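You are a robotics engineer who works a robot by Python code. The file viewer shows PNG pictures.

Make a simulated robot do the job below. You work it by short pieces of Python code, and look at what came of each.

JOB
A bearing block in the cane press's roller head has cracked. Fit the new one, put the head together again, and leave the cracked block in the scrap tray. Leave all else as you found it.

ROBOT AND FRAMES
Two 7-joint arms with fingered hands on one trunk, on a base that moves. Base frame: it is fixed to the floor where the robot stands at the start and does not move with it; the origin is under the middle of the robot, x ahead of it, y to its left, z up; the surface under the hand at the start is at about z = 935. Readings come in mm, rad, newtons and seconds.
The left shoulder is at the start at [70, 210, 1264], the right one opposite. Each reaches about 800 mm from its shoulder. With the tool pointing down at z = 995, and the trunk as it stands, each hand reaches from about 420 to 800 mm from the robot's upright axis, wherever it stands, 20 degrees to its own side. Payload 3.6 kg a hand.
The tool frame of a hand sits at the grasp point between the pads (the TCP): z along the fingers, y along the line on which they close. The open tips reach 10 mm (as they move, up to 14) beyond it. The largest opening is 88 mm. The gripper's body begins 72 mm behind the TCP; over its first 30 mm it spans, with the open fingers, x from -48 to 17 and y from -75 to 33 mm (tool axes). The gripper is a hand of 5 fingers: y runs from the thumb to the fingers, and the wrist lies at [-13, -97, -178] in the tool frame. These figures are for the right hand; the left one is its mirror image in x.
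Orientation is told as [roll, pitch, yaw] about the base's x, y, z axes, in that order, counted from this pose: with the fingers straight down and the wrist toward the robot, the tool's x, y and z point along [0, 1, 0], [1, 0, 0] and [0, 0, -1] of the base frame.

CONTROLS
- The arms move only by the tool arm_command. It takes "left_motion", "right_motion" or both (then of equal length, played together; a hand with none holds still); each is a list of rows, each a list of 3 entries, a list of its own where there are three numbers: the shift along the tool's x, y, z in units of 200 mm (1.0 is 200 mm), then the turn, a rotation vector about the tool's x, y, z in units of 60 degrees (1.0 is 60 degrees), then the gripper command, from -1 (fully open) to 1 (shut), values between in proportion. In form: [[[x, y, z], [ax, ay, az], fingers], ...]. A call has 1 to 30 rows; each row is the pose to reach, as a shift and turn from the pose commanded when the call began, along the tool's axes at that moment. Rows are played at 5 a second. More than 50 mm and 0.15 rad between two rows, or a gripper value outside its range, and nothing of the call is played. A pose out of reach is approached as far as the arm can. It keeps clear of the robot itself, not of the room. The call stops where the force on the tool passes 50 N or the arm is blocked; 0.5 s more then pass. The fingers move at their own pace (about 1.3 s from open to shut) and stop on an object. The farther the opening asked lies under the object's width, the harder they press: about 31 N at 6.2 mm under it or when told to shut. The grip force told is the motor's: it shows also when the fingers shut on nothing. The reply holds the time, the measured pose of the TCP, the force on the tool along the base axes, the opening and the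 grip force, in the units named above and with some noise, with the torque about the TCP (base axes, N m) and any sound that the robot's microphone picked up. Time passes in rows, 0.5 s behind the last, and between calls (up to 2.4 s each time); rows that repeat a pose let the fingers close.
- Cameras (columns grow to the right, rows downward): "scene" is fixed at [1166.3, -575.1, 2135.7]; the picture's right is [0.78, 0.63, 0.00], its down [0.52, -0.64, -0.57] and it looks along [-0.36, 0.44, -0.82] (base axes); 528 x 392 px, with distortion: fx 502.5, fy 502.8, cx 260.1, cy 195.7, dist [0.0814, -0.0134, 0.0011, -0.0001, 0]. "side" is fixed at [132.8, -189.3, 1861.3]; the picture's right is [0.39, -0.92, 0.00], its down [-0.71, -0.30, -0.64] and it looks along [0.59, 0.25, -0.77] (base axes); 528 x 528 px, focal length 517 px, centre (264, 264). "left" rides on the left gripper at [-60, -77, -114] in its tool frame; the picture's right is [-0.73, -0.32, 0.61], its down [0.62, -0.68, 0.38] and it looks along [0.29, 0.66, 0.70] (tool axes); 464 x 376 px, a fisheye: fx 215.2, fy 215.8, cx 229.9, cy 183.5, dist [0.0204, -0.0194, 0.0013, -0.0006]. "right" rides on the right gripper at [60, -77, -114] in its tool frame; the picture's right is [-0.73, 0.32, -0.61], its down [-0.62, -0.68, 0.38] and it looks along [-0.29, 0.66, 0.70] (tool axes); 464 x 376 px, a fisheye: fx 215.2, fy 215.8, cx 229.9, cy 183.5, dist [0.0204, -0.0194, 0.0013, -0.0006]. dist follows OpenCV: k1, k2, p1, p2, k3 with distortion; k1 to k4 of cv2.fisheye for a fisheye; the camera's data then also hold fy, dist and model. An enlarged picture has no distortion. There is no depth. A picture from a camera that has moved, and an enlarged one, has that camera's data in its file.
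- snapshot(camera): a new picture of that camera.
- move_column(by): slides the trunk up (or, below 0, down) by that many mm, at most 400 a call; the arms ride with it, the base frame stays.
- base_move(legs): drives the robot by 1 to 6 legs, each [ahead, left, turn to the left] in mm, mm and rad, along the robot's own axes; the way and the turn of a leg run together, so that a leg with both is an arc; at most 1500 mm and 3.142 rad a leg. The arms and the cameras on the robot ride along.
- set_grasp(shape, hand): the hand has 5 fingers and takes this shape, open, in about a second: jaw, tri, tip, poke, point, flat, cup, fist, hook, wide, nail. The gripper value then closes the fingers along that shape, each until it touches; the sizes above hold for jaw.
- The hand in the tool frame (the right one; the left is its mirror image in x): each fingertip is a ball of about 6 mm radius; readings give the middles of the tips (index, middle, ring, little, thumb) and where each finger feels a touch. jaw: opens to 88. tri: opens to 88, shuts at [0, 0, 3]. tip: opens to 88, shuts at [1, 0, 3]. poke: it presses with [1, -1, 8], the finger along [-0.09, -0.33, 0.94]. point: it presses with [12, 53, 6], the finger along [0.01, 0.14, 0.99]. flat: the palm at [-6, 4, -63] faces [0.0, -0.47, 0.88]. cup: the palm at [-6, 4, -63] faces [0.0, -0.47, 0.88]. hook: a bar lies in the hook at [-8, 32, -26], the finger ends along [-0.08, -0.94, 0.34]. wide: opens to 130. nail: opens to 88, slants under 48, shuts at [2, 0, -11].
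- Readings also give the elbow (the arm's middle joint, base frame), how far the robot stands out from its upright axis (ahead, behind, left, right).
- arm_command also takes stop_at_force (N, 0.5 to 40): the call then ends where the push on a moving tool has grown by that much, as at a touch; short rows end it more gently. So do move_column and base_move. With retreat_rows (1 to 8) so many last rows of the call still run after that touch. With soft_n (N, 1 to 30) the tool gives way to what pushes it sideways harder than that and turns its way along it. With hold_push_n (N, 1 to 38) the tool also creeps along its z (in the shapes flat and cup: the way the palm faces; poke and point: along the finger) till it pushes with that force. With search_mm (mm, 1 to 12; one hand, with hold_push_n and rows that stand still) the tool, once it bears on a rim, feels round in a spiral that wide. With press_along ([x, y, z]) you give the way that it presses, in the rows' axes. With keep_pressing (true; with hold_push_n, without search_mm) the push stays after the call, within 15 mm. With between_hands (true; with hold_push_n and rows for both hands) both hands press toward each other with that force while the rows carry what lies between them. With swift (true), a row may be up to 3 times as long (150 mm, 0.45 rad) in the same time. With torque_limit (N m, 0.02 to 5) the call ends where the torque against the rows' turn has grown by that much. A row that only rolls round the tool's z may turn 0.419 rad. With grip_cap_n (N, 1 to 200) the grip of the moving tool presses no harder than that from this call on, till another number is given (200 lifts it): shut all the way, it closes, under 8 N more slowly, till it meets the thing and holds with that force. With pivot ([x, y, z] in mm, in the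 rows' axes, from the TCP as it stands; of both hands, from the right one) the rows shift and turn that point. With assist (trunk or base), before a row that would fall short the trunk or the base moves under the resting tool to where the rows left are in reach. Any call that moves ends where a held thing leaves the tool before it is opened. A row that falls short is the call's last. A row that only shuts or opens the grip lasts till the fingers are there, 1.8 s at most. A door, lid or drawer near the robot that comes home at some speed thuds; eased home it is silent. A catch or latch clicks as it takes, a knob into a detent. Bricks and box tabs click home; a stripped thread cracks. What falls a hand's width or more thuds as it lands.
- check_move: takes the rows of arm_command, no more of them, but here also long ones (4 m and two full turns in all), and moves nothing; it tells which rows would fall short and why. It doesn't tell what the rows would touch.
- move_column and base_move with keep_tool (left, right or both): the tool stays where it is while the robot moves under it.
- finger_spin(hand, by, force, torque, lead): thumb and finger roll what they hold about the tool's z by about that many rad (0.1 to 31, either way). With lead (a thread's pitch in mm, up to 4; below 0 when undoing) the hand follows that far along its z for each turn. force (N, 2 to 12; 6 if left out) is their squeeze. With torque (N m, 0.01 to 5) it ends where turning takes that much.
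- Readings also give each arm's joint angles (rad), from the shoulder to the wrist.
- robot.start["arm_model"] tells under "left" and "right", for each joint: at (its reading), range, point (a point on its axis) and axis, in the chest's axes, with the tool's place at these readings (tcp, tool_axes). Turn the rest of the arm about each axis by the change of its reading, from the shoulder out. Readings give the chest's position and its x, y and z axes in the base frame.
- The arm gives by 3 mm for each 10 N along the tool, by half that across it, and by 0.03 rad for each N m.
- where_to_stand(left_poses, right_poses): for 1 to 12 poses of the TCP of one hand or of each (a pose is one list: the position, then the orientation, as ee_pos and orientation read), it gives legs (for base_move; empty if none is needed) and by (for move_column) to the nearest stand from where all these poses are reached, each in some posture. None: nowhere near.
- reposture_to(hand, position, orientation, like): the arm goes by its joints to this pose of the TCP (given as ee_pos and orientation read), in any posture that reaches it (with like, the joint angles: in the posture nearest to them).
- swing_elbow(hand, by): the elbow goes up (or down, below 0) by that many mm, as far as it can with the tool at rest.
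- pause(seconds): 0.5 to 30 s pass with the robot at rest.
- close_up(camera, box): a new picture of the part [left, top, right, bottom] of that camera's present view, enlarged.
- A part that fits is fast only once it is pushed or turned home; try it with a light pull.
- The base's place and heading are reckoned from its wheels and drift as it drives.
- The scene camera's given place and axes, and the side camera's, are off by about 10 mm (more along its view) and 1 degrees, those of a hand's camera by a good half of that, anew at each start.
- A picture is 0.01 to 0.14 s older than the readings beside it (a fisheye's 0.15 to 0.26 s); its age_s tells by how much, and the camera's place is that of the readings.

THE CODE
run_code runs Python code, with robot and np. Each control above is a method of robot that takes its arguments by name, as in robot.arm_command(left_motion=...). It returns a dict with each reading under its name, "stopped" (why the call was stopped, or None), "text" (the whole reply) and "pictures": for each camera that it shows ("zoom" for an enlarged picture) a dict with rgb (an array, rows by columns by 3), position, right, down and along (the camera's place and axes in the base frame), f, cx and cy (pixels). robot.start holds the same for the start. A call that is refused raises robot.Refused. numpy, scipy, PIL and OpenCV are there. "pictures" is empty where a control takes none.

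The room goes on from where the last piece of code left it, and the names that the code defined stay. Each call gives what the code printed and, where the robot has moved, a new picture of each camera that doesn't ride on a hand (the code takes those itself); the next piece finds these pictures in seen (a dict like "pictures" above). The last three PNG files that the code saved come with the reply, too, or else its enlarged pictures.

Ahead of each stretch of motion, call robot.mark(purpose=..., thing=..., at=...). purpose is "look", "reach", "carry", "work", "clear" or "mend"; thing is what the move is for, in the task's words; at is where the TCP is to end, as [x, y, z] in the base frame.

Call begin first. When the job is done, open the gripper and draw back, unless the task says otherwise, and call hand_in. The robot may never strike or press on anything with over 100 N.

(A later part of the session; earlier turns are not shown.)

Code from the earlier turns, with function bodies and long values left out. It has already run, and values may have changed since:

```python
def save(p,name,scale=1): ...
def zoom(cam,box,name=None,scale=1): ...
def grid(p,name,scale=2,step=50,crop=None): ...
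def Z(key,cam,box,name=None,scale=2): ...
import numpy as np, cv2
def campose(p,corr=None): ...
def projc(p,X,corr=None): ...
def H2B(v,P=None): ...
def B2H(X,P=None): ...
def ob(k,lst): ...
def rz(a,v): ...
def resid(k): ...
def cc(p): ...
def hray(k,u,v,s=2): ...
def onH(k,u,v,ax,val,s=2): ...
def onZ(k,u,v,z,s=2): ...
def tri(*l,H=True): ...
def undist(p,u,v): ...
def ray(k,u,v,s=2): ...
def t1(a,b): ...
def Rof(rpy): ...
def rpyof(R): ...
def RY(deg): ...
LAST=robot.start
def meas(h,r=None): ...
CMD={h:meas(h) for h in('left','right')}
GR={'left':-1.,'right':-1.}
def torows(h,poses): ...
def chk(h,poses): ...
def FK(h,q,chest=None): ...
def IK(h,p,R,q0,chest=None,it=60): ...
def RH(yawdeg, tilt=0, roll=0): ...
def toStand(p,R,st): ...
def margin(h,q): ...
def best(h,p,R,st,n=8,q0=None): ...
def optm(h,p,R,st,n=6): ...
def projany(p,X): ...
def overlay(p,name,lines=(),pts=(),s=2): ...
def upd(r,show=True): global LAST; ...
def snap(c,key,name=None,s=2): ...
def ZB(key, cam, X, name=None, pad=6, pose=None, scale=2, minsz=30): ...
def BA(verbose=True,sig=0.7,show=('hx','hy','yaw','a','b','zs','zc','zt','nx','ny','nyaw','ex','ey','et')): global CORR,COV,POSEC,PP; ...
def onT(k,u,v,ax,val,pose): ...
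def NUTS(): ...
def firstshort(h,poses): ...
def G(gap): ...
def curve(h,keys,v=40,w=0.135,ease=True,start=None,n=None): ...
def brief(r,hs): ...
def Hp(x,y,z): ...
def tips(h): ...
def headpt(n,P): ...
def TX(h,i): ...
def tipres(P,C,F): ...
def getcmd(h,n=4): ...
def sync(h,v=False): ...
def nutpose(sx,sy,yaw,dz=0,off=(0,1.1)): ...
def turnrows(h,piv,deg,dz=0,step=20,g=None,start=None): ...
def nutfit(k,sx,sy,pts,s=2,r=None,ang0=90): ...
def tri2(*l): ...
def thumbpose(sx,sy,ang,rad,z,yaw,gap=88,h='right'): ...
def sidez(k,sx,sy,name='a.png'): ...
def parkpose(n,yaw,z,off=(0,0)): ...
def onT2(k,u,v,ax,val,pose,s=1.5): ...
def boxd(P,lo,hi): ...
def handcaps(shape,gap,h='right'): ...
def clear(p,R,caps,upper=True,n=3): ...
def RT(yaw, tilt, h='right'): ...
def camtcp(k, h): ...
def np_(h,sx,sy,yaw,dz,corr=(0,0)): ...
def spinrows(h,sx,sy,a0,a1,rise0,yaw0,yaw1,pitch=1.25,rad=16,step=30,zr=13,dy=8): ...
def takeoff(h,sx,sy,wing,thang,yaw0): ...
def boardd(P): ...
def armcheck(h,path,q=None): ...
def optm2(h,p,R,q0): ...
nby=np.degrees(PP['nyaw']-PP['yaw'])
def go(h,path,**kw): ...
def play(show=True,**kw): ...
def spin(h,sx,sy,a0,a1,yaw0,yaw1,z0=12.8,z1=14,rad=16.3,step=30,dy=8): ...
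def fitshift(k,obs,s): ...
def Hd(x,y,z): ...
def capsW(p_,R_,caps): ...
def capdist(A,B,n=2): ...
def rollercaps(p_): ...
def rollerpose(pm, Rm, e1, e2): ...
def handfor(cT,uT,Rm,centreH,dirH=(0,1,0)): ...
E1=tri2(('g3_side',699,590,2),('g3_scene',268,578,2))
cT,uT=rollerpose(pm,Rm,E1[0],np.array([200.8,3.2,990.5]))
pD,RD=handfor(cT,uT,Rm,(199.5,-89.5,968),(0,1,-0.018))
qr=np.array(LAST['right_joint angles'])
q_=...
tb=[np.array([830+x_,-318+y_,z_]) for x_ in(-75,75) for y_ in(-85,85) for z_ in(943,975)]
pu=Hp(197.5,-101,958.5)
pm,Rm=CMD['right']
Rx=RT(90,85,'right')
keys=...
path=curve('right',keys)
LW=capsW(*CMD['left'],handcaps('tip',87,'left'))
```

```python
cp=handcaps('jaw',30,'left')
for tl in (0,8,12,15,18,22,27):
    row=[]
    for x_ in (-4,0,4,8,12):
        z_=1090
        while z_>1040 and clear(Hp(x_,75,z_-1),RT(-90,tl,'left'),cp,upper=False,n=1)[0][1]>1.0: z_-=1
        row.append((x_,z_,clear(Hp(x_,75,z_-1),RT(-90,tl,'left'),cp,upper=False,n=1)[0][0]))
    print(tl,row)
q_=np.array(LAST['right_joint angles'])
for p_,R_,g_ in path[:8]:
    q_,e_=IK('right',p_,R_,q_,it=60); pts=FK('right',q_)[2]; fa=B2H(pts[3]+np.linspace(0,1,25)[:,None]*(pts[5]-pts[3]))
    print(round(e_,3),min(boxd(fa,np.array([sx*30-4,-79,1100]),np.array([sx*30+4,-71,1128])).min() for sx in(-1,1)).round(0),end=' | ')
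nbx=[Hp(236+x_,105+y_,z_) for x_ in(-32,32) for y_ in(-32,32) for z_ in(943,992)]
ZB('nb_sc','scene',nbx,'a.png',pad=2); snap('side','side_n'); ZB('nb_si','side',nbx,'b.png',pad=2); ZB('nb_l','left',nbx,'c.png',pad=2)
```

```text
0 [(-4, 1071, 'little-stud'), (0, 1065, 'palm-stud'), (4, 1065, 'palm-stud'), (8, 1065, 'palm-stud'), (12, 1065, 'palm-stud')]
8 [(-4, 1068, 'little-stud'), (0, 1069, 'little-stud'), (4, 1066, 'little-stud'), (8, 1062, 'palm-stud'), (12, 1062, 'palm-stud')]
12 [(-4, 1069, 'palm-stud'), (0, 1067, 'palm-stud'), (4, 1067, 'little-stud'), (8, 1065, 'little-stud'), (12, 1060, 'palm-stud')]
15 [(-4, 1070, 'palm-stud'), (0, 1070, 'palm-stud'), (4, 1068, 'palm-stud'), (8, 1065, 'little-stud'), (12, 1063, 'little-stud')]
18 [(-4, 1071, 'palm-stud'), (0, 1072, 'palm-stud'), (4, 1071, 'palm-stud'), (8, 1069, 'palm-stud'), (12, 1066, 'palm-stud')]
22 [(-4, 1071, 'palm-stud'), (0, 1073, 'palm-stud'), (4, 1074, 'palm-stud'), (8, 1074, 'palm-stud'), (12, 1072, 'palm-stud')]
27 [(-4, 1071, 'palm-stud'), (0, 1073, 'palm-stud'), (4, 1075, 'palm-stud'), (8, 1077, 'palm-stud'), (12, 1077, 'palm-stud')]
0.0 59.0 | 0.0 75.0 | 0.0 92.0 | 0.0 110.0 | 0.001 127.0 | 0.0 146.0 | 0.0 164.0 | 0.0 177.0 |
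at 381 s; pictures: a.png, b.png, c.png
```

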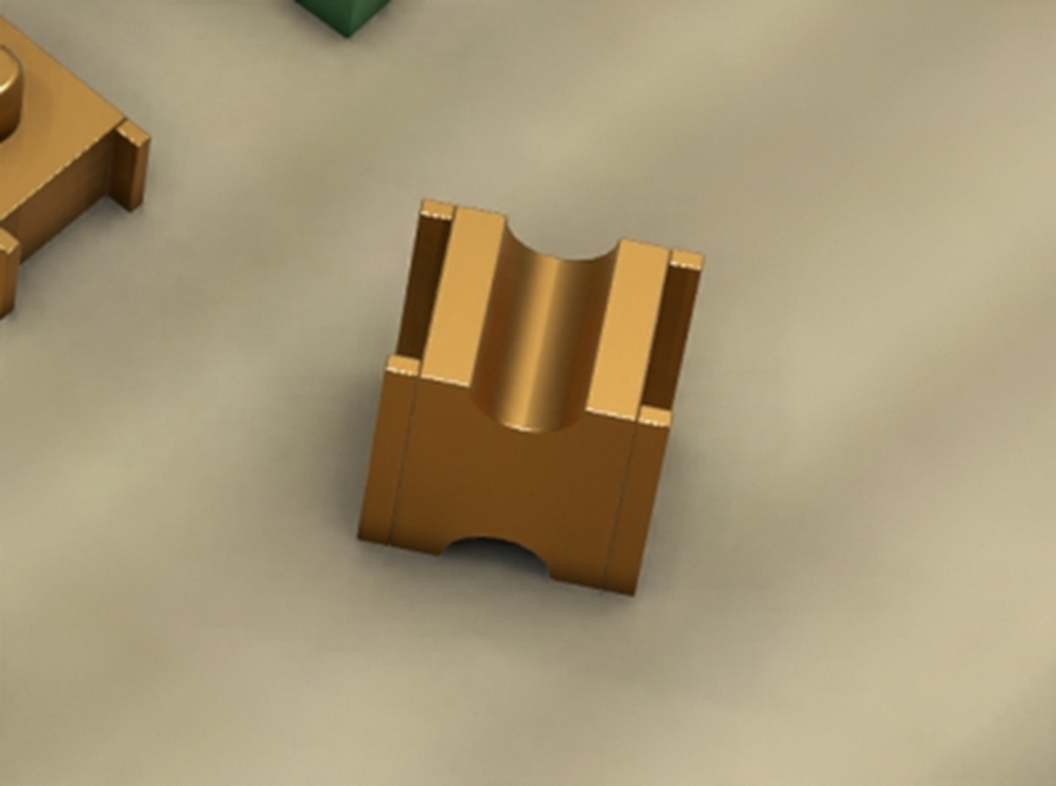

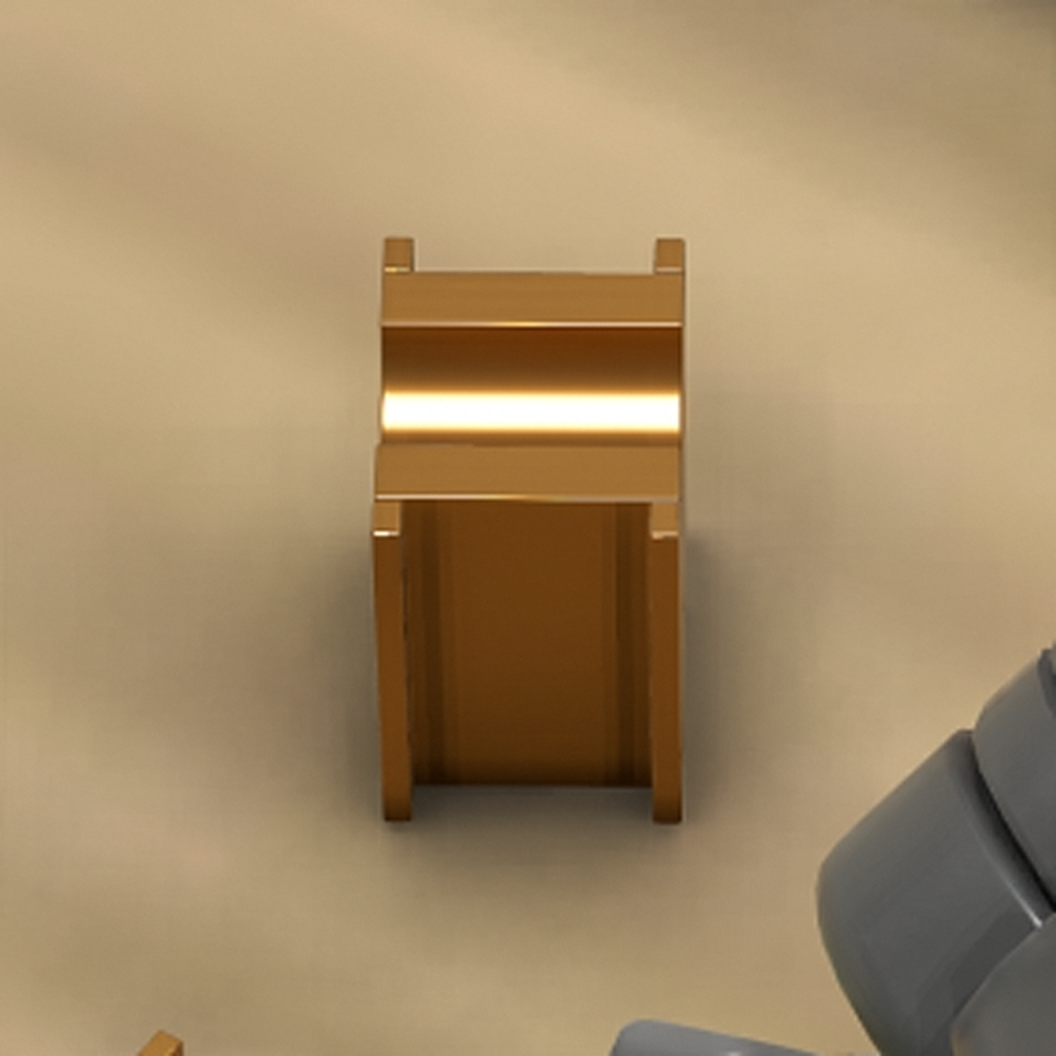

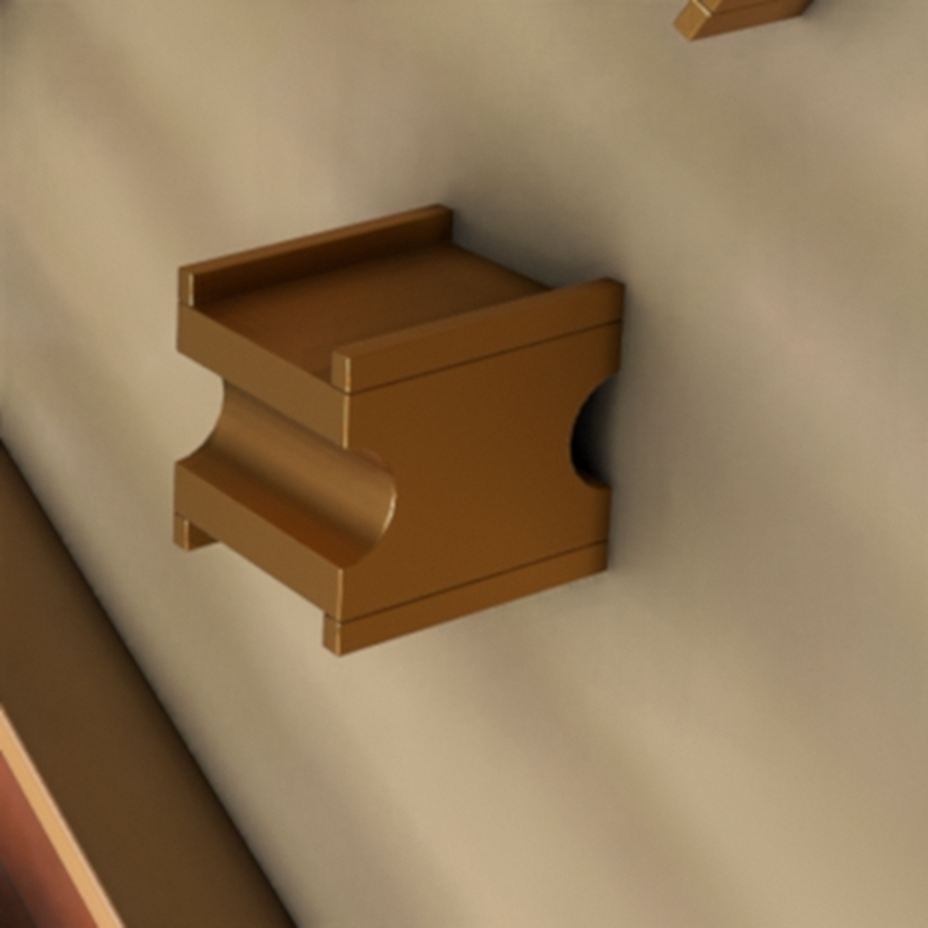

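```python
robot.mark(purpose='reach',thing='cracked block',at=list(map(float,Hp(-8,75,1049))))
r=robot.set_grasp(shape='jaw',hand='left'); upd(r,False); GR['left']=-1
sync('left'); sync('right'); pm,Rm=CMD['right']
keys=[(Hp(196,-99,1015),Rm,G(70),25),(Hp(150,-50,1125),RT(30,22,'right'),G(66)),(Hp(60,35,1180),RT(68,50,'right'),G(60)),(Hp(-12,72,1165),RT(88,76,'right'),G(54)),(Hp(-14,75,1125),Rx,G(50),25)]
pr=curve('right',keys)
pl=curve('left',[(Hp(170,135,1120),RT(-75,25,'left'),G(75),16),(Hp(236,105,1030),RT(nby-90,8,'left'),G(56),16)])
print(len(pr),len(pl),firstshort('right',pr),firstshort('left',pl),armcheck('left',pl))
pl2=pl+[pl[-1]]*(len(pr)-len(pl))
worst=min((capdist(capsW(a_[0],a_[1],handcaps('jaw',(1-a_[2])*44,'right')),capsW(b_[0],b_[1],handcaps('jaw',(1-b_[2])*44,'left')),1)[0] for a_,b_ in zip(pr,pl2)))
wc=min((clear(a_[0],a_[1],handcaps('jaw',(1-a_[2])*44,'right'),upper=False,n=1)[0][::-1] for a_ in pr[1:]))
print(worst,wc)
if worst[0]>25 and wc[0]>8 and firstshort('right',pr)[0] is None and firstshort('left',pl)[0] is None:
    r=play(right=pr,left=pl,grip_cap_n=200); tips('right')
    bx=[Hp(x_,y_,z_) for x_ in(-90,45) for y_ in(35,115) for z_ in(1020,1180)]
    ZB('s1','side',bx,'a.png',pad=2); ZB('s2','scene',bx,'b.png',pad=2); snap('right','r1','c.png')
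```

```text
23 14 (None, 'ok') (None, 'ok') board 101 cam 134 head 100 margin 0.59 err 0.000
(57, 'index', 'cam') (20.5, 'index2-post')
t387.8 left H=[ 238.1  105.7 1030.8] cmdH=[ 236.  105. 1030.] rpyH=[  8.    0.  -57.8] F_H=[ 0.7 -0.3  0.5] T_H=[-0.01  0.01  0.02] gap=58.5 gf=0.2 stopped=None
t387.8 right H=[ -13.    72.9 1125.9] cmdH=[ -14.   75. 1125.] rpyH=[-85.1  -0.2  90.2] F_H=[ 0.2 -0.1  0.5] T_H=[-0.01 -0.01  0.  ] gap=49.0 gf=0.2 stopped=None
   > left joints allow a turn about the tool's z of: [0.175, -0.349]
   > right joints allow a turn about the tool's z of: [1.222, -1.222]
right [[5.2, 31.1, 3.0], [-10.0, 30.8, 2.7], [-23.5, 33.0, -0.2], [-35.7, 32.8, -9.9], [-0.5, -32.1, 2.3]] q [1.107, -0.033, -1.923, 1.801, -0.52, -1.307, 0.227]
at 388 s; pictures: scene, side, a.png, b.png, c.png
```

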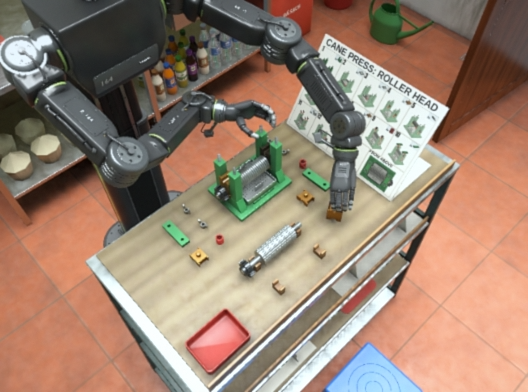

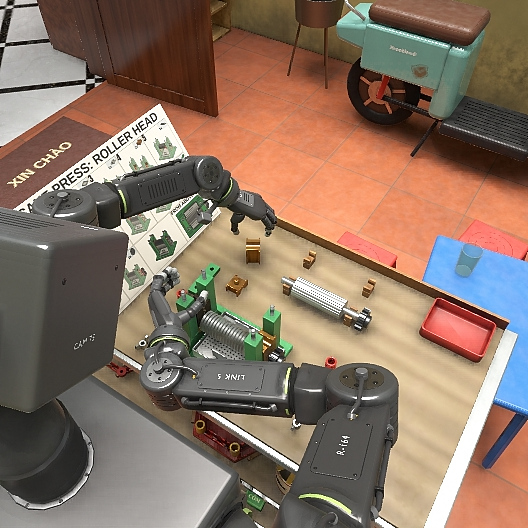

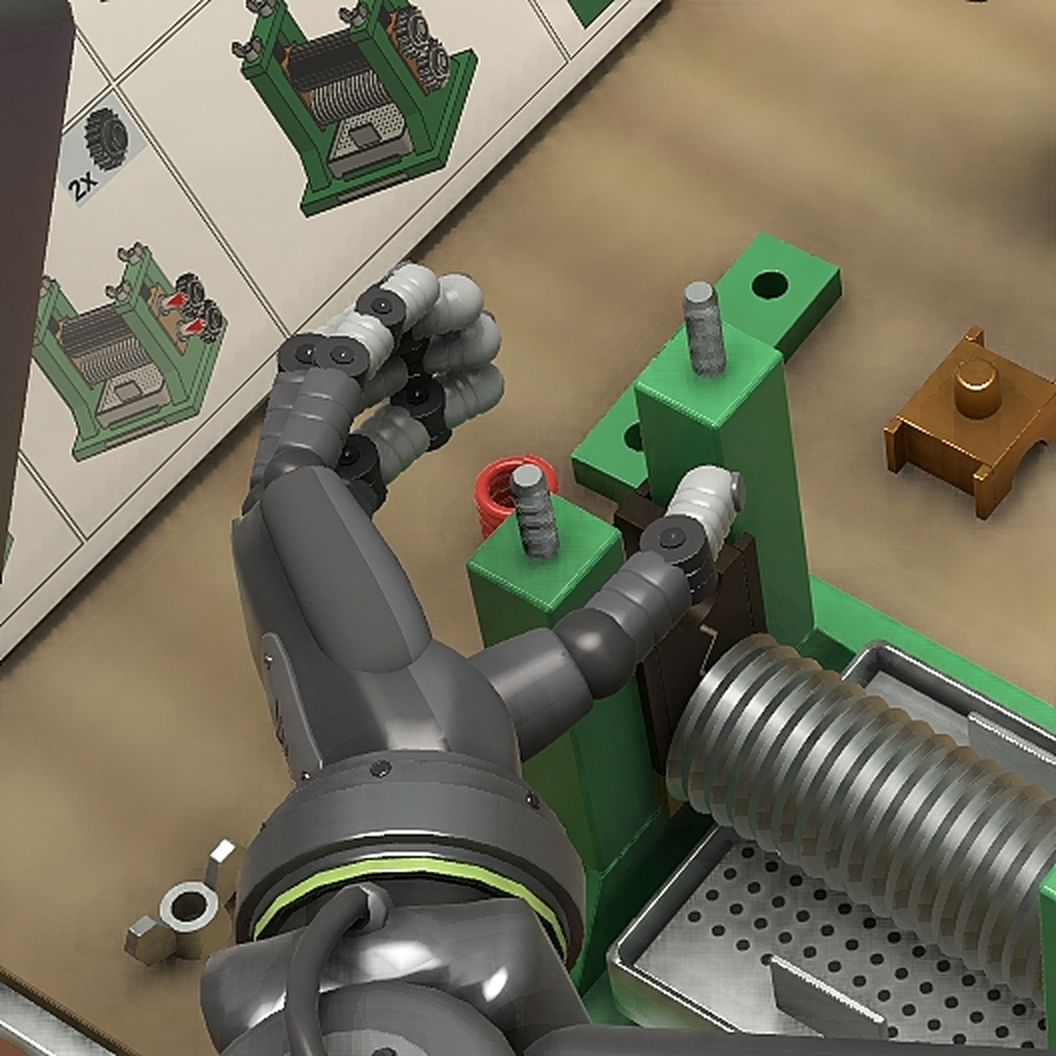

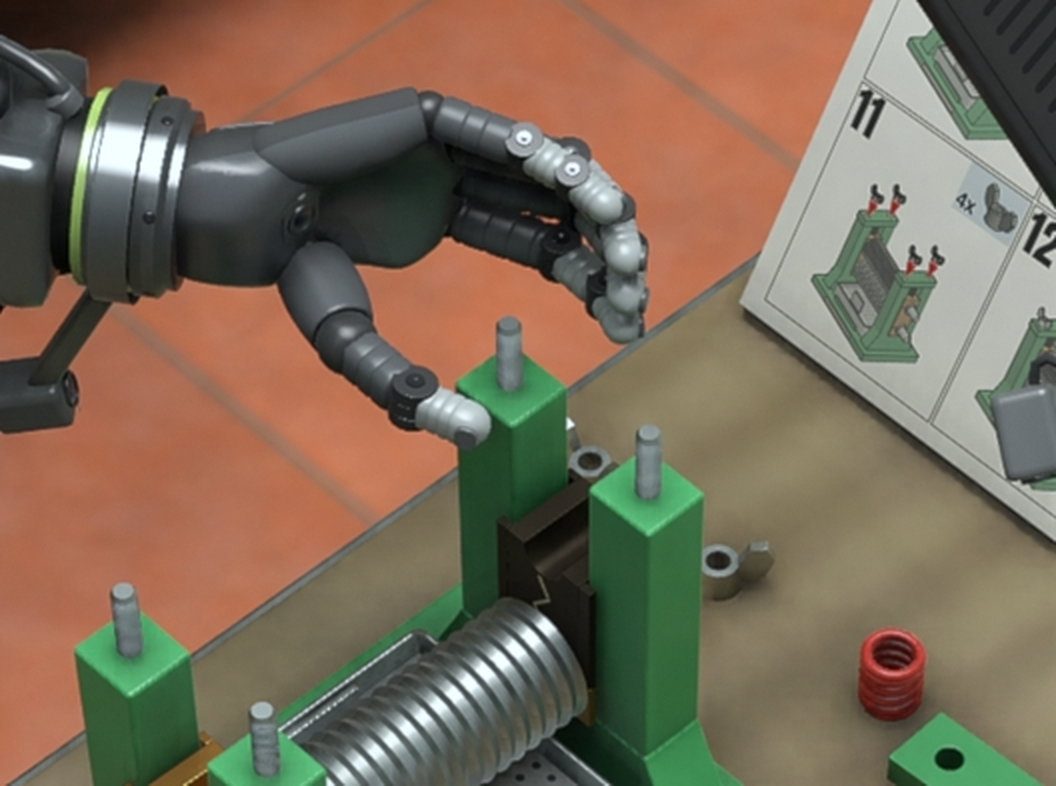

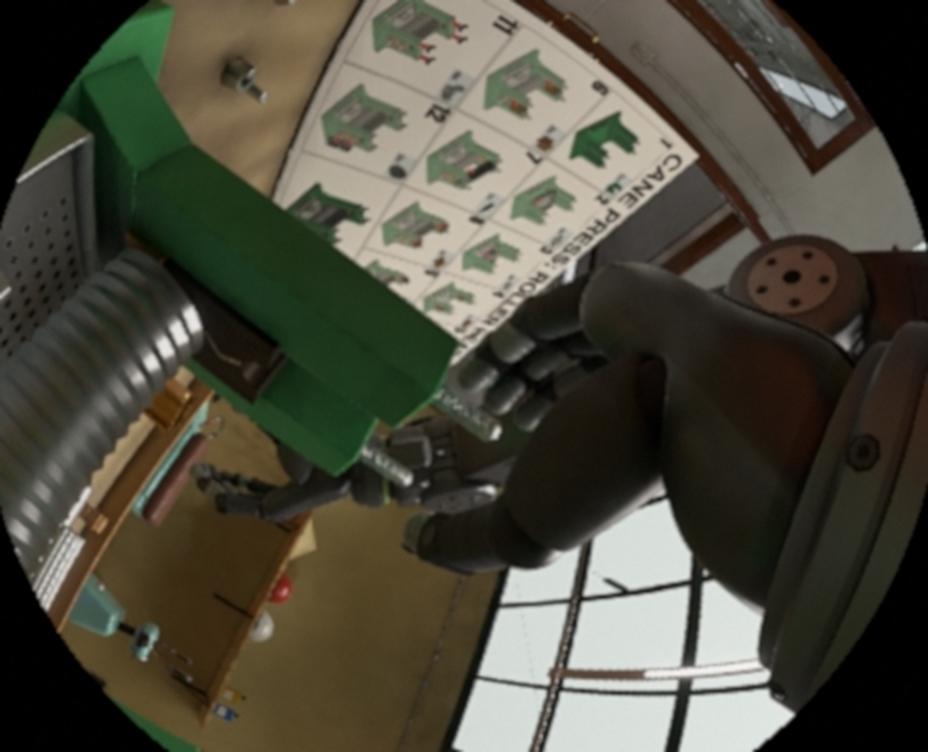

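```python
sync('right',True)
print(clear(Hp(-5,75,1046),Rx,handcaps('jaw',46,'right'),upper=False,n=5))
path=curve('right',[(Hp(-10,75,1085),Rx,G(50),20),(Hp(-5,75,1046),Rx,G(50),12)])
path=[(p_,R_,G(50)) for p_,R_,g_ in path]
print(len(path),armcheck('right',path))
r=go('right',path,grip_cap_n=200); tips('right'); sync('right',True)
bx=[Hp(x_,y_,z_) for x_ in(-70,45) for y_ in(40,110) for z_ in(1020,1130)]
ZB('s1','side',bx,'a.png',pad=2); ZB('s2','scene',bx,'b.png',pad=2); snap('right','r1','c.png')
```

```text
sync right cmd-est [ -14.3   74.9 1124.6] mine [ -14.   75. 1125.] meas [ -13.    72.9 1125.9]
[('little-post', 2.7), ('ring-post', 3.4), ('thumb-lowroll', 4.9), ('thenar-post', 7.9), ('mid-post', 10.0)]
7 board 272 cam 256 head 68 margin 0.12 err 0.001
t389.7 right H=[  -4.2   73.2 1045.6] cmdH=[  -5.   75. 1046.] rpyH=[-84.7   0.3  90.1] F_H=[-0.5  0.1  0. ] T_H=[ 0.01 -0.02  0.  ] gap=49.0 gf=0.0 stopped=None
   > right joints allow a turn about the tool's z of: [0.873, -1.222]
right [[5.2, 31.1, 3.0], [-10.0, 30.8, 2.7], [-23.5, 33.0, -0.2], [-35.7, 32.8, -9.9], [-0.5, -32.1, 2.3]] q [0.836, -0.007, -1.854, 1.559, -0.777, -1.101, 0.251]
sync right cmd-est [  -5.2   74.5 1046.1] mine [  -5.   75. 1046.] meas [  -4.2   73.2 1045.6]
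at 390 s; pictures: scene, side, a.png, b.png, c.png
```

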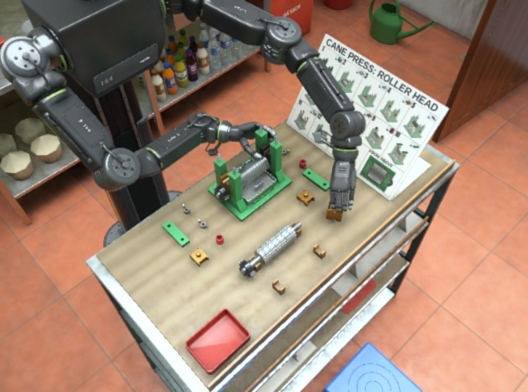

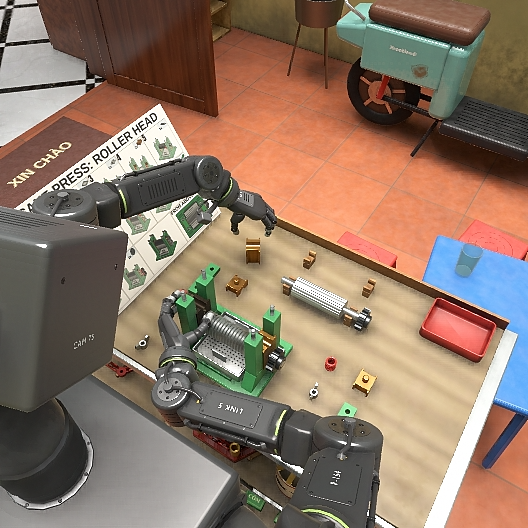

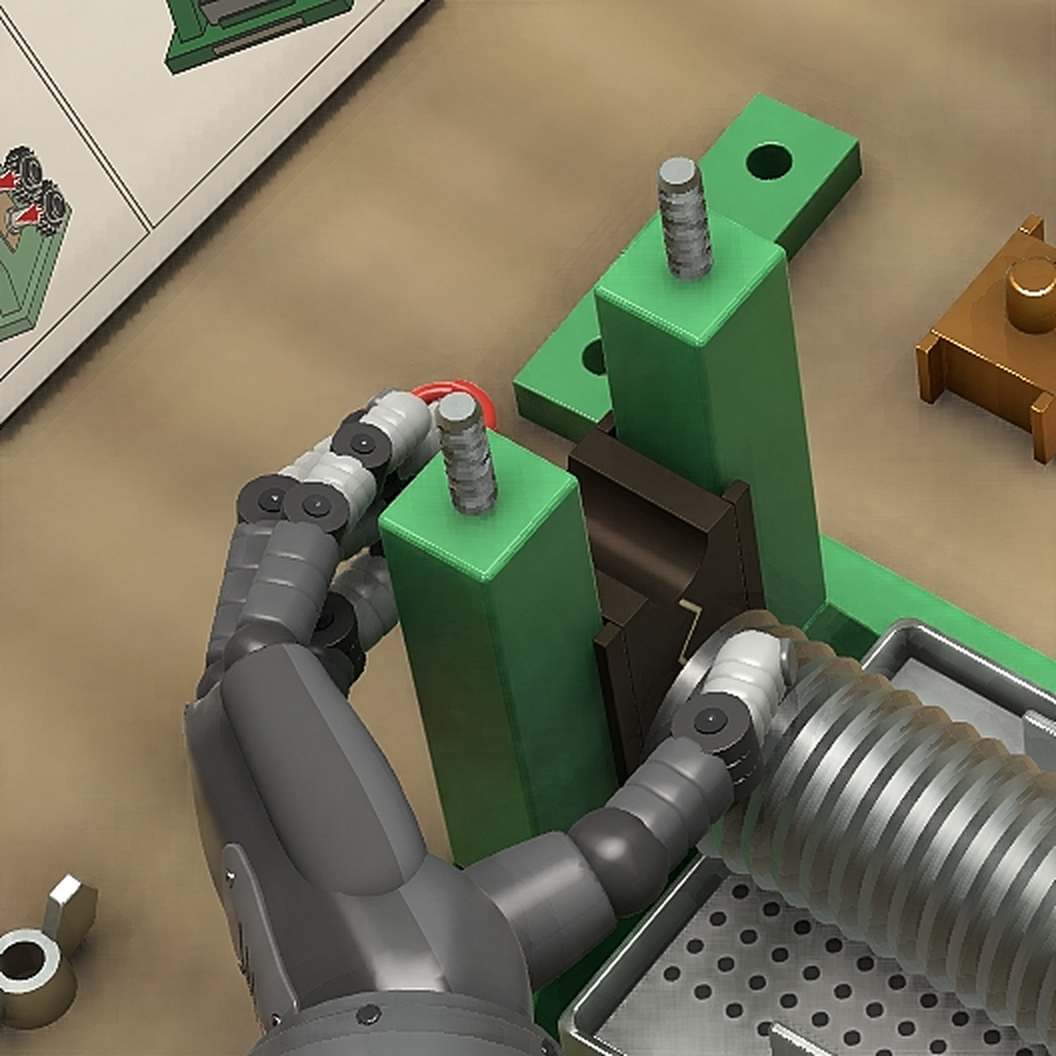

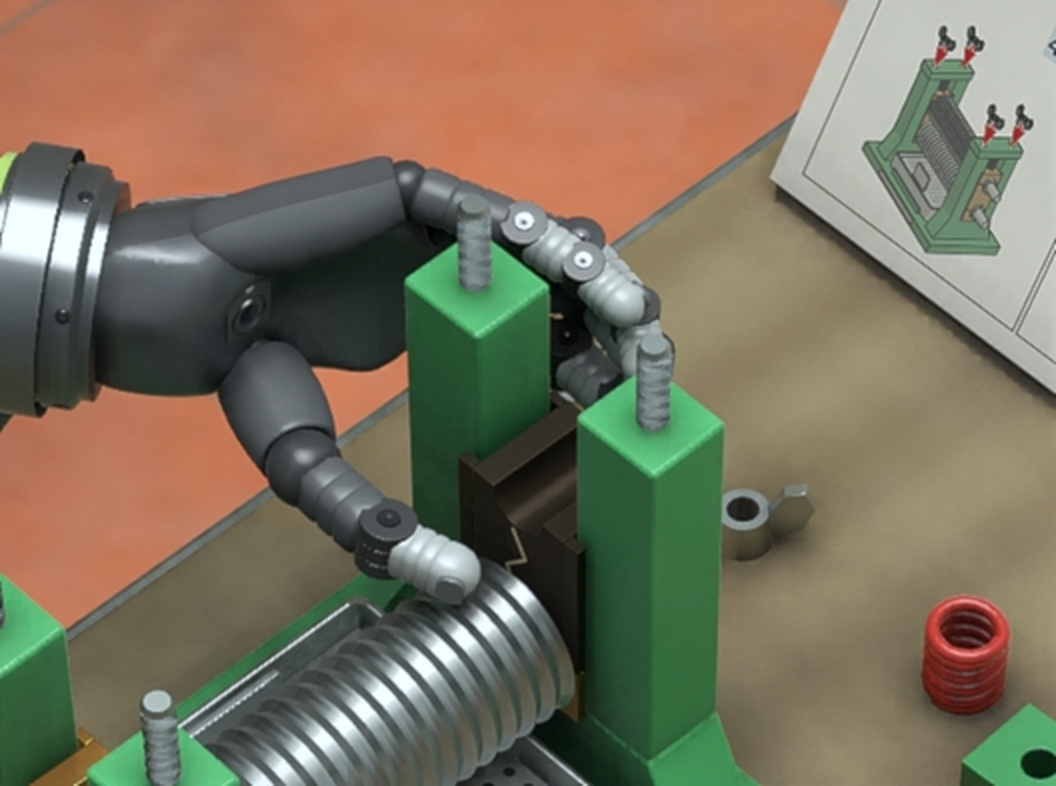

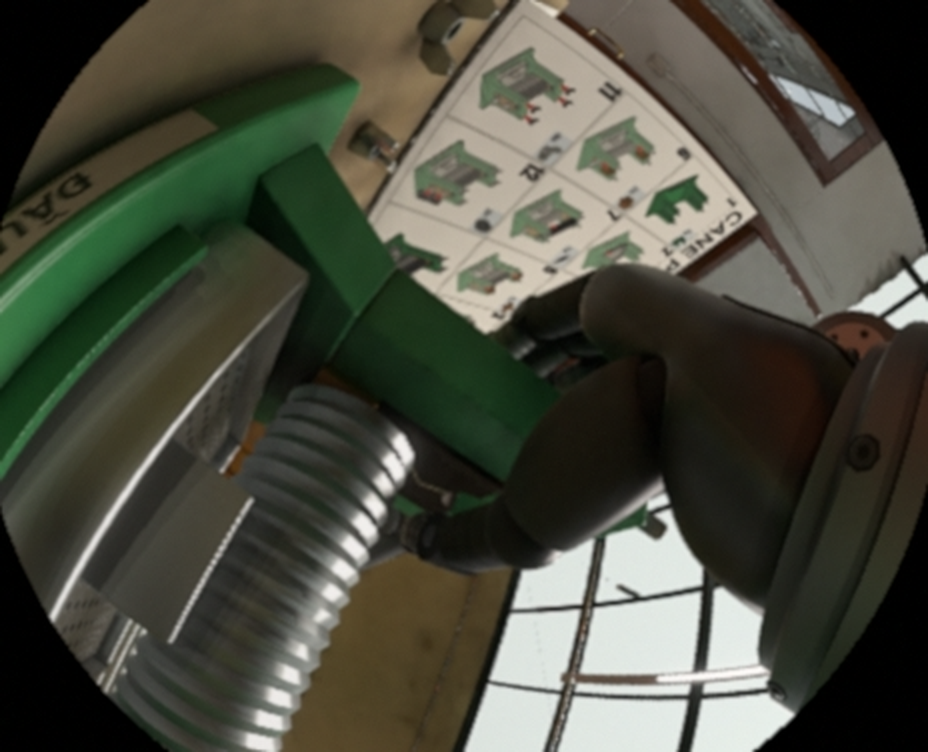

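```python
gC=G(22)
r=play(right=[(Hp(-5,75.3,1046),Rx,gC)]*3,grip_cap_n=20); tips('right')
if r['right_gripper_force']>8:
    robot.mark(purpose='carry',thing='cracked block',at=list(map(float,Hp(297,-368,985))))
    r=play(right=[(Hp(-5,75.3,z_),Rx,gC) for z_ in (1048,1052,1057,1061)],grip_cap_n=20); tips('right')
ZB('s1','side',bx,'a.png',pad=2); ZB('s2','scene',bx,'b.png',pad=2)
```

```text
t390.9 right H=[  -4.9   73.  1046.3] cmdH=[  -5.    75.3 1046. ] rpyH=[-85.   -0.1  90.1] F_H=[-0.4 -3.2  0.1] T_H=[ 0.01 -0.01  0.02] gap=26.5 gf=20.6 stopped=None
   > left_mean force: [-0.06, 0.17, -0.08]
   > right_mean force: [-0.32, -1.12, -0.01]
   > right_touch: [[4.2, 16.7, 2.5], [-6.1, 16.8, 3.2], -, -, [-0.5, -13.8, 2.2]]
   > right joints allow a turn about the tool's z of: [0.873, -1.222]
right [[4.4, 21.1, 3.0], [-10.1, 19.4, 1.6], [-23.2, 16.1, 0.0], [-35.8, 18.6, -10.2], [0.4, -17.6, 1.5]] q [0.834, -0.009, -1.855, 1.55, -0.791, -1.098, 0.264]
t392.3 right H=[  -5.5   73.8 1059.9] cmdH=[  -5.    75.3 1061. ] rpyH=[-85.    0.   90.1] F_H=[-0.4 -2.7 -4.5] T_H=[-0.02  0.02  0.01] gap=24.7 gf=13.2 stopped=None
   > right_touch: [[4.4, 16.7, 2.9], [-7.2, 17.2, 0.1], -, [-36.1, 12.6, -14.1], [0.7, -14.4, 2.3]]
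   > right joints allow a turn about the tool's z of: [1.047, -1.222]
right [[4.4, 21.1, 3.0], [-9.1, 16.1, 2.5], [-22.5, 15.1, -0.3], [-36.5, 15.8, -9.7], [0.5, -17.6, 2.0]] q [0.848, 0.0, -1.836, 1.6, -0.756, -1.114, 0.216]
at 392 s; pictures: scene, side, a.png, b.png
```

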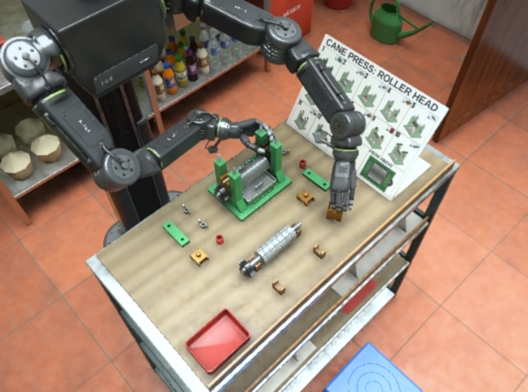

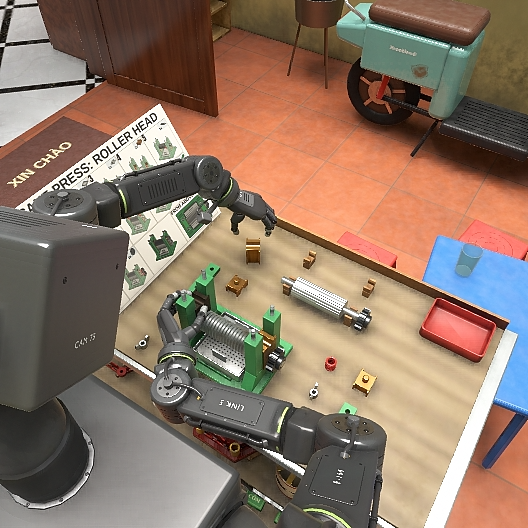

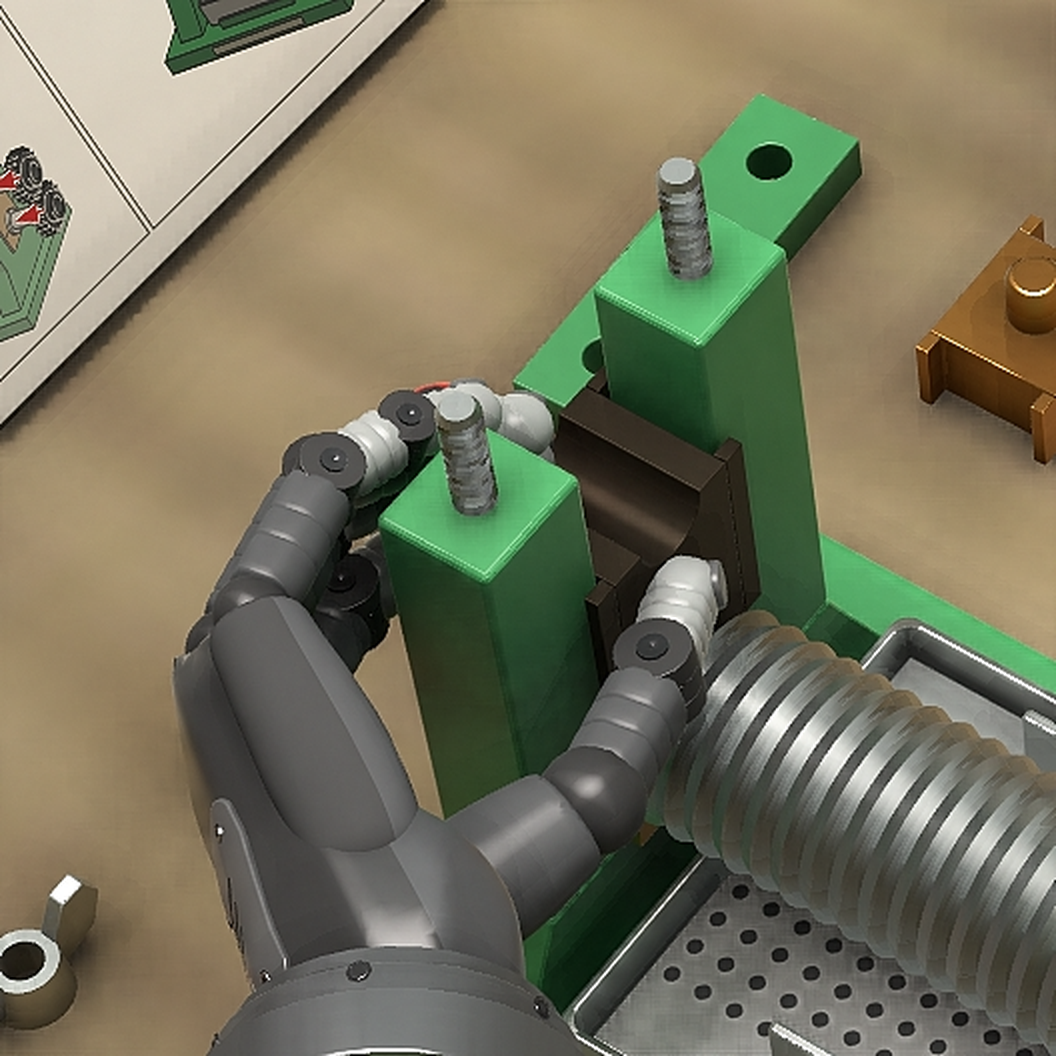

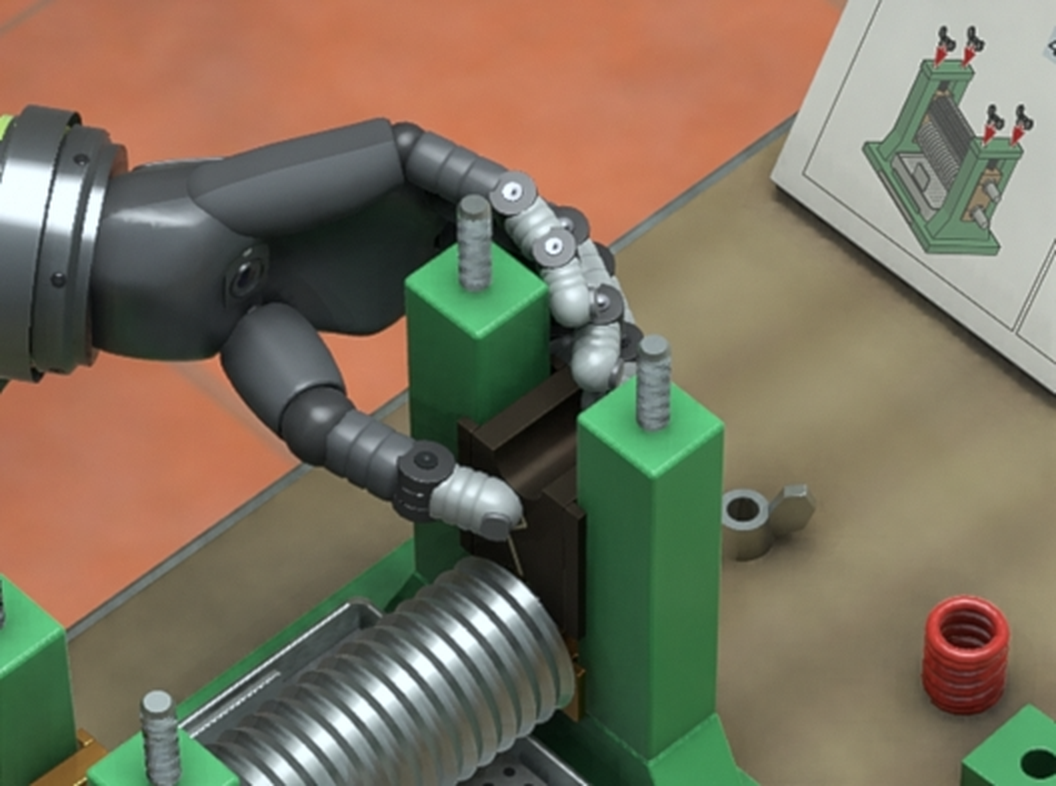

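```python
sync('right',True); gC=G(14); Rt=RT(90,62,'right')
p0=B2H(CMD['right'][0]); GR['right']=gC
up=curve('right',[(Hp(-5,74.2,1075),Rx,gC,7),(Hp(-5,74.2,1150),Rx,gC,13)])
print(len(up))
r=go('right',up,grip_cap_n=20); tips('right')
bx=[Hp(x_,y_,z_) for x_ in(-70,45) for y_ in(40,110) for z_ in(1000,1190)]
ZB('s1','side',bx,'a.png',pad=2); ZB('s2','scene',bx,'b.png',pad=2)
sync('right')
path=curve('right',[(Hp(2,62,1180),Rx,gC,18),(Hp(40,5,1195),RT(90,80,'right'),gC,32),(Hp(150,-160,1180),RT(90,70,'right'),gC),(Hp(285,-348,1075),Rt,gC),(Hp(303,-368,1000),Rt,gC,22)])
print(len(path),chk('right',path)[:100],armcheck('right',path))
blk=[('blk',np.array([x_,y_,z_]),np.array([x_+.1,y_,z_]),1) for x_ in(-12,34) for y_ in(-16,16) for z_ in(-17,28)]
print([clear(p_,R_,handcaps('jaw',24,'right')+blk,upper=False,n=1)[0] for p_,R_,g_ in path])
```

```text
sync right cmd-est [  -5.    75.6 1061. ] mine [  -5.    75.3 1061. ] meas [  -5.5   73.8 1059.9]
9
t394.6 right H=[  -5.8   73.2 1149.9] cmdH=[  -5.    74.2 1150. ] rpyH=[-85.1  -0.2  89.7] F_H=[-0.3  0.5 -3.4] T_H=[-0.02  0.05  0.01] gap=23.1 gf=20.1 stopped=None
   > right_touch: [[4.1, 18.1, 3.1], [-7.8, 17.6, -2.7], -, -, [-2.0, -13.0, 2.1]]
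   > right joints allow a turn about the tool's z of: [1.222, -1.222]
right [[4.4, 21.1, 3.0], [-10.5, 15.6, 1.7], [-23.1, 13.6, -0.9], [-36.3, 14.1, -9.9], [-1.8, -17.0, 2.2]] q [0.923, 0.023, -1.689, 1.841, -0.569, -1.201, -0.031]
20 right hand would fall short: row 20 (row 20: the arm is stretched; short by 13.0 mm and 0.0 rad; the board 327 cam 297 head 80 margin 0.16 err 0.033
[('blk-stud', 10.2), ('blk-stud', 12.5), ('blk-stud', 22.0), ('cam-stud', 45.0), ('cam-stud', 30.4), ('cam-stud', 35.4), ('blk-stud', 50.6), ('index2-stud', 65.3), ('index2-stud', 85.7), ('index2-stud', 114.5), ('index2-post', 147.9), ('blk-table', 164.3), ('blk-table', 145.6), ('blk-table', 125.3), ('blk-table', 104.8), ('blk-table', 85.4), ('blk-table', 66.0), ('blk-table', 45.3), ('blk-table', 23.8), ('blk-table', 12.7)]
at 395 s; pictures: scene, side, a.png, b.png
```

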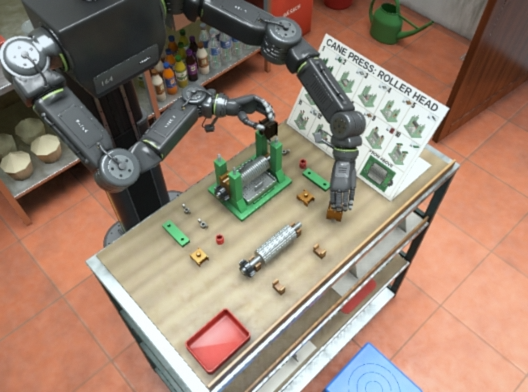

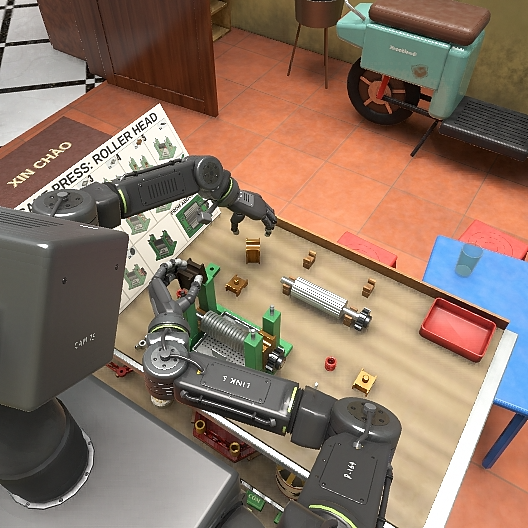

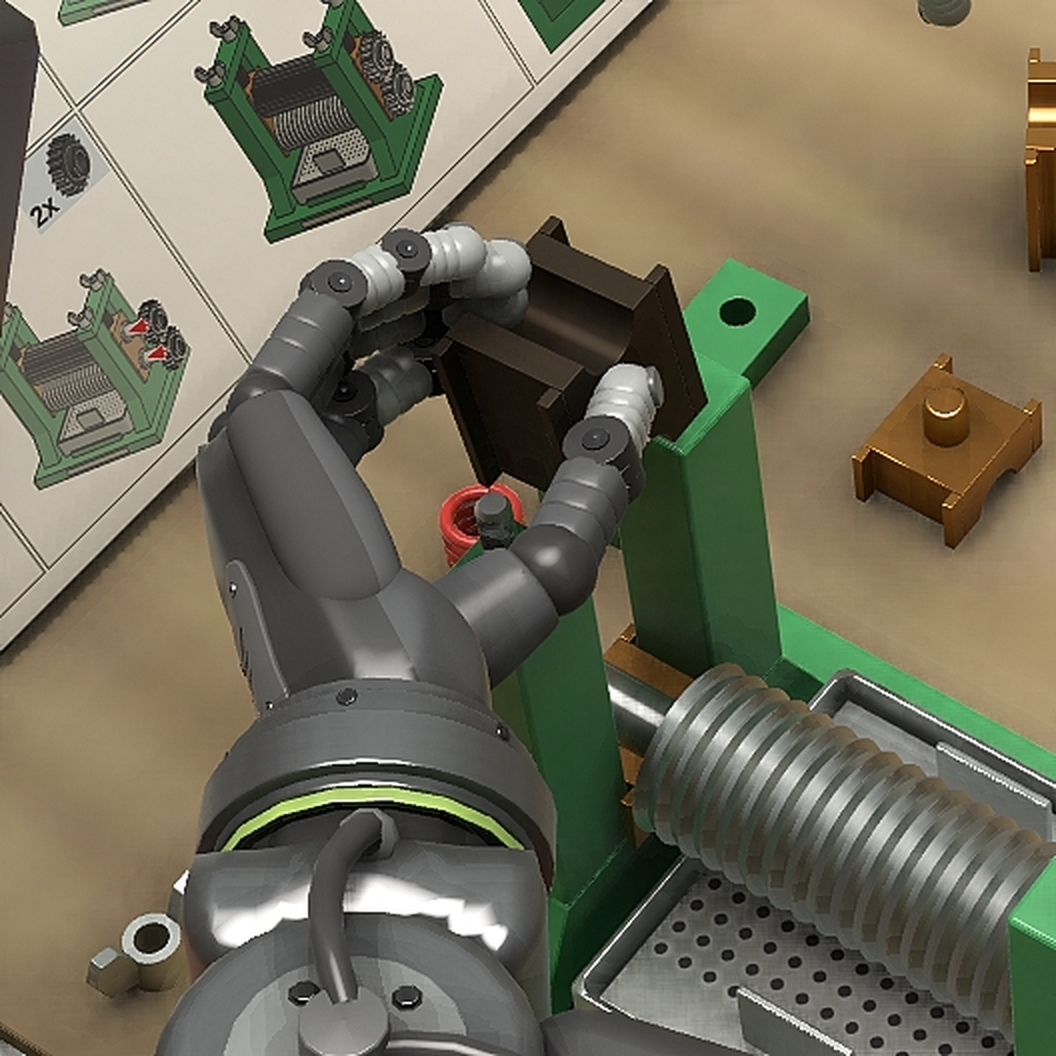

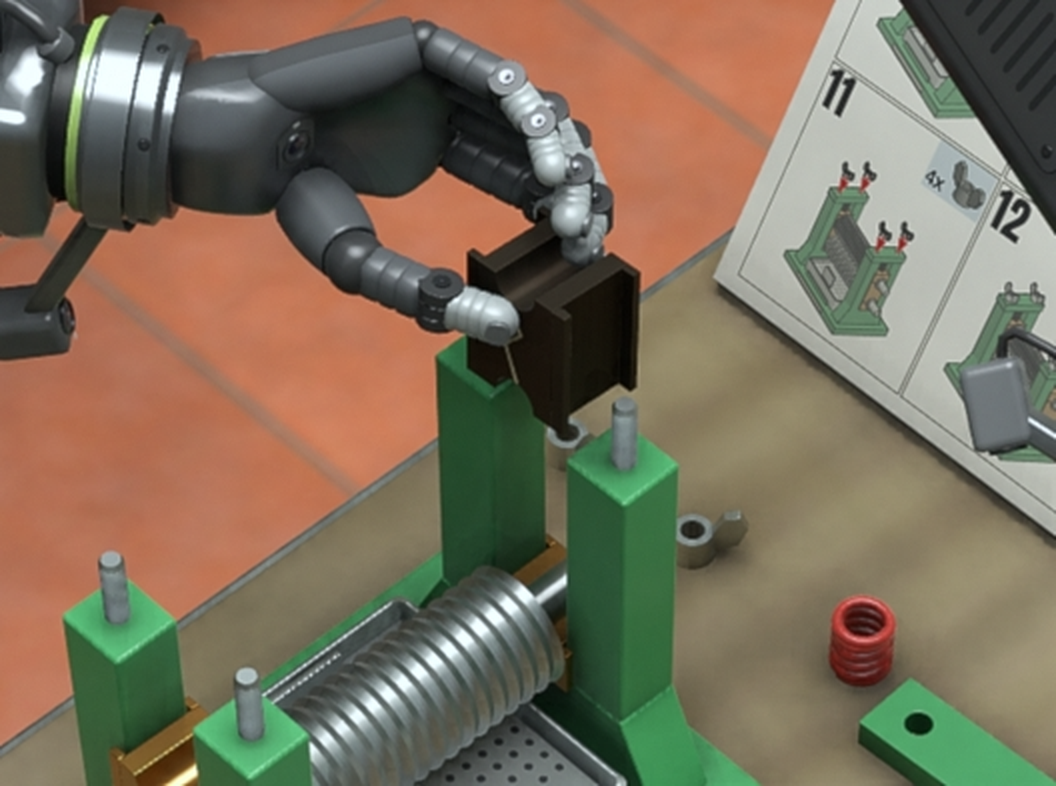

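```python
Rt=RT(58,62,'right')
path=curve('right',[(Hp(1,64,1182),Rx,gC,18),(Hp(40,5,1195),RT(86,80,'right'),gC,32),(Hp(150,-160,1175),RT(73,70,'right'),gC),(Hp(284,-352,1072),Rt,gC),(Hp(301,-370,998),Rt,gC,22)])
low=[(Hp(301,-370,z_),Rt,gC) for z_ in (994,991,989,987,985.5,984)]
print(len(path),chk('right',path+low[-1:])[:100],armcheck('right',path))
print([clear(p_,R_,handcaps('jaw',24,'right')+blk,upper=False,n=1)[0] for p_,R_,g_ in path])
if firstshort('right',path+low[-1:])[0] is None:
    r=play(right=path,grip_cap_n=20); tips('right')
    tb2=[Hp(297+x_,-368+y_,z_) for x_ in(-90,60) for y_ in(-75,75) for z_ in(943,1040)]
    ZB('tr_sc','scene',tb2,'a.png',pad=2); ZB('tr_si','side',tb2,'b.png',pad=2)
```

```text
21 every row is in reach
right fingertips at the last pose, as now bent (base frame): [[848.0, -305.0,  board 327 cam 297 head 79 margin 0.21 err 0.000
[('blk-stud', 10.5), ('blk-stud', 14.4), ('blk-stud', 20.4), ('blk-stud', 40.9), ('cam-stud', 38.6), ('cam-stud', 29.5), ('cam-stud', 34.2), ('cam-stud', 51.9), ('palm-stud', 68.4), ('palm-stud', 88.6), ('wrist-stud', 111.7), ('wrist-stud', 137.2), ('blk-table', 153.7), ('blk-table', 136.2), ('blk-table', 117.6), ('blk-table', 98.8), ('blk-table', 80.8), ('blk-table', 62.2), ('blk-table', 42.3), ('blk-table', 21.4), ('blk-table', 10.7)]
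t399.6 right H=[ 302.5 -370.3  999. ] cmdH=[ 301. -370.  998.] rpyH=[-62.1   0.2  58.1] F_H=[-0.1  0.4 -4. ] T_H=[ 0.02  0.01 -0.01] gap=20.5 gf=20.4 stopped=None
   > right_touch: [[6.6, 19.1, 3.4], [-6.3, 19.1, -3.6], -, -, [0.3, -12.2, 2.7]]
   > right joints allow a turn about the tool's z of: [0.175, -0.349]
right [[6.5, 22.4, 3.4], [-8.8, 15.6, 3.6], [-23.1, 13.6, -0.9], [-35.1, 13.4, -9.9], [0.6, -16.9, 1.2]] q [0.906, 0.464, -1.169, 0.876, -0.166, -0.216, 0.044]
at 400 s; pictures: scene, side, a.png, b.png
```

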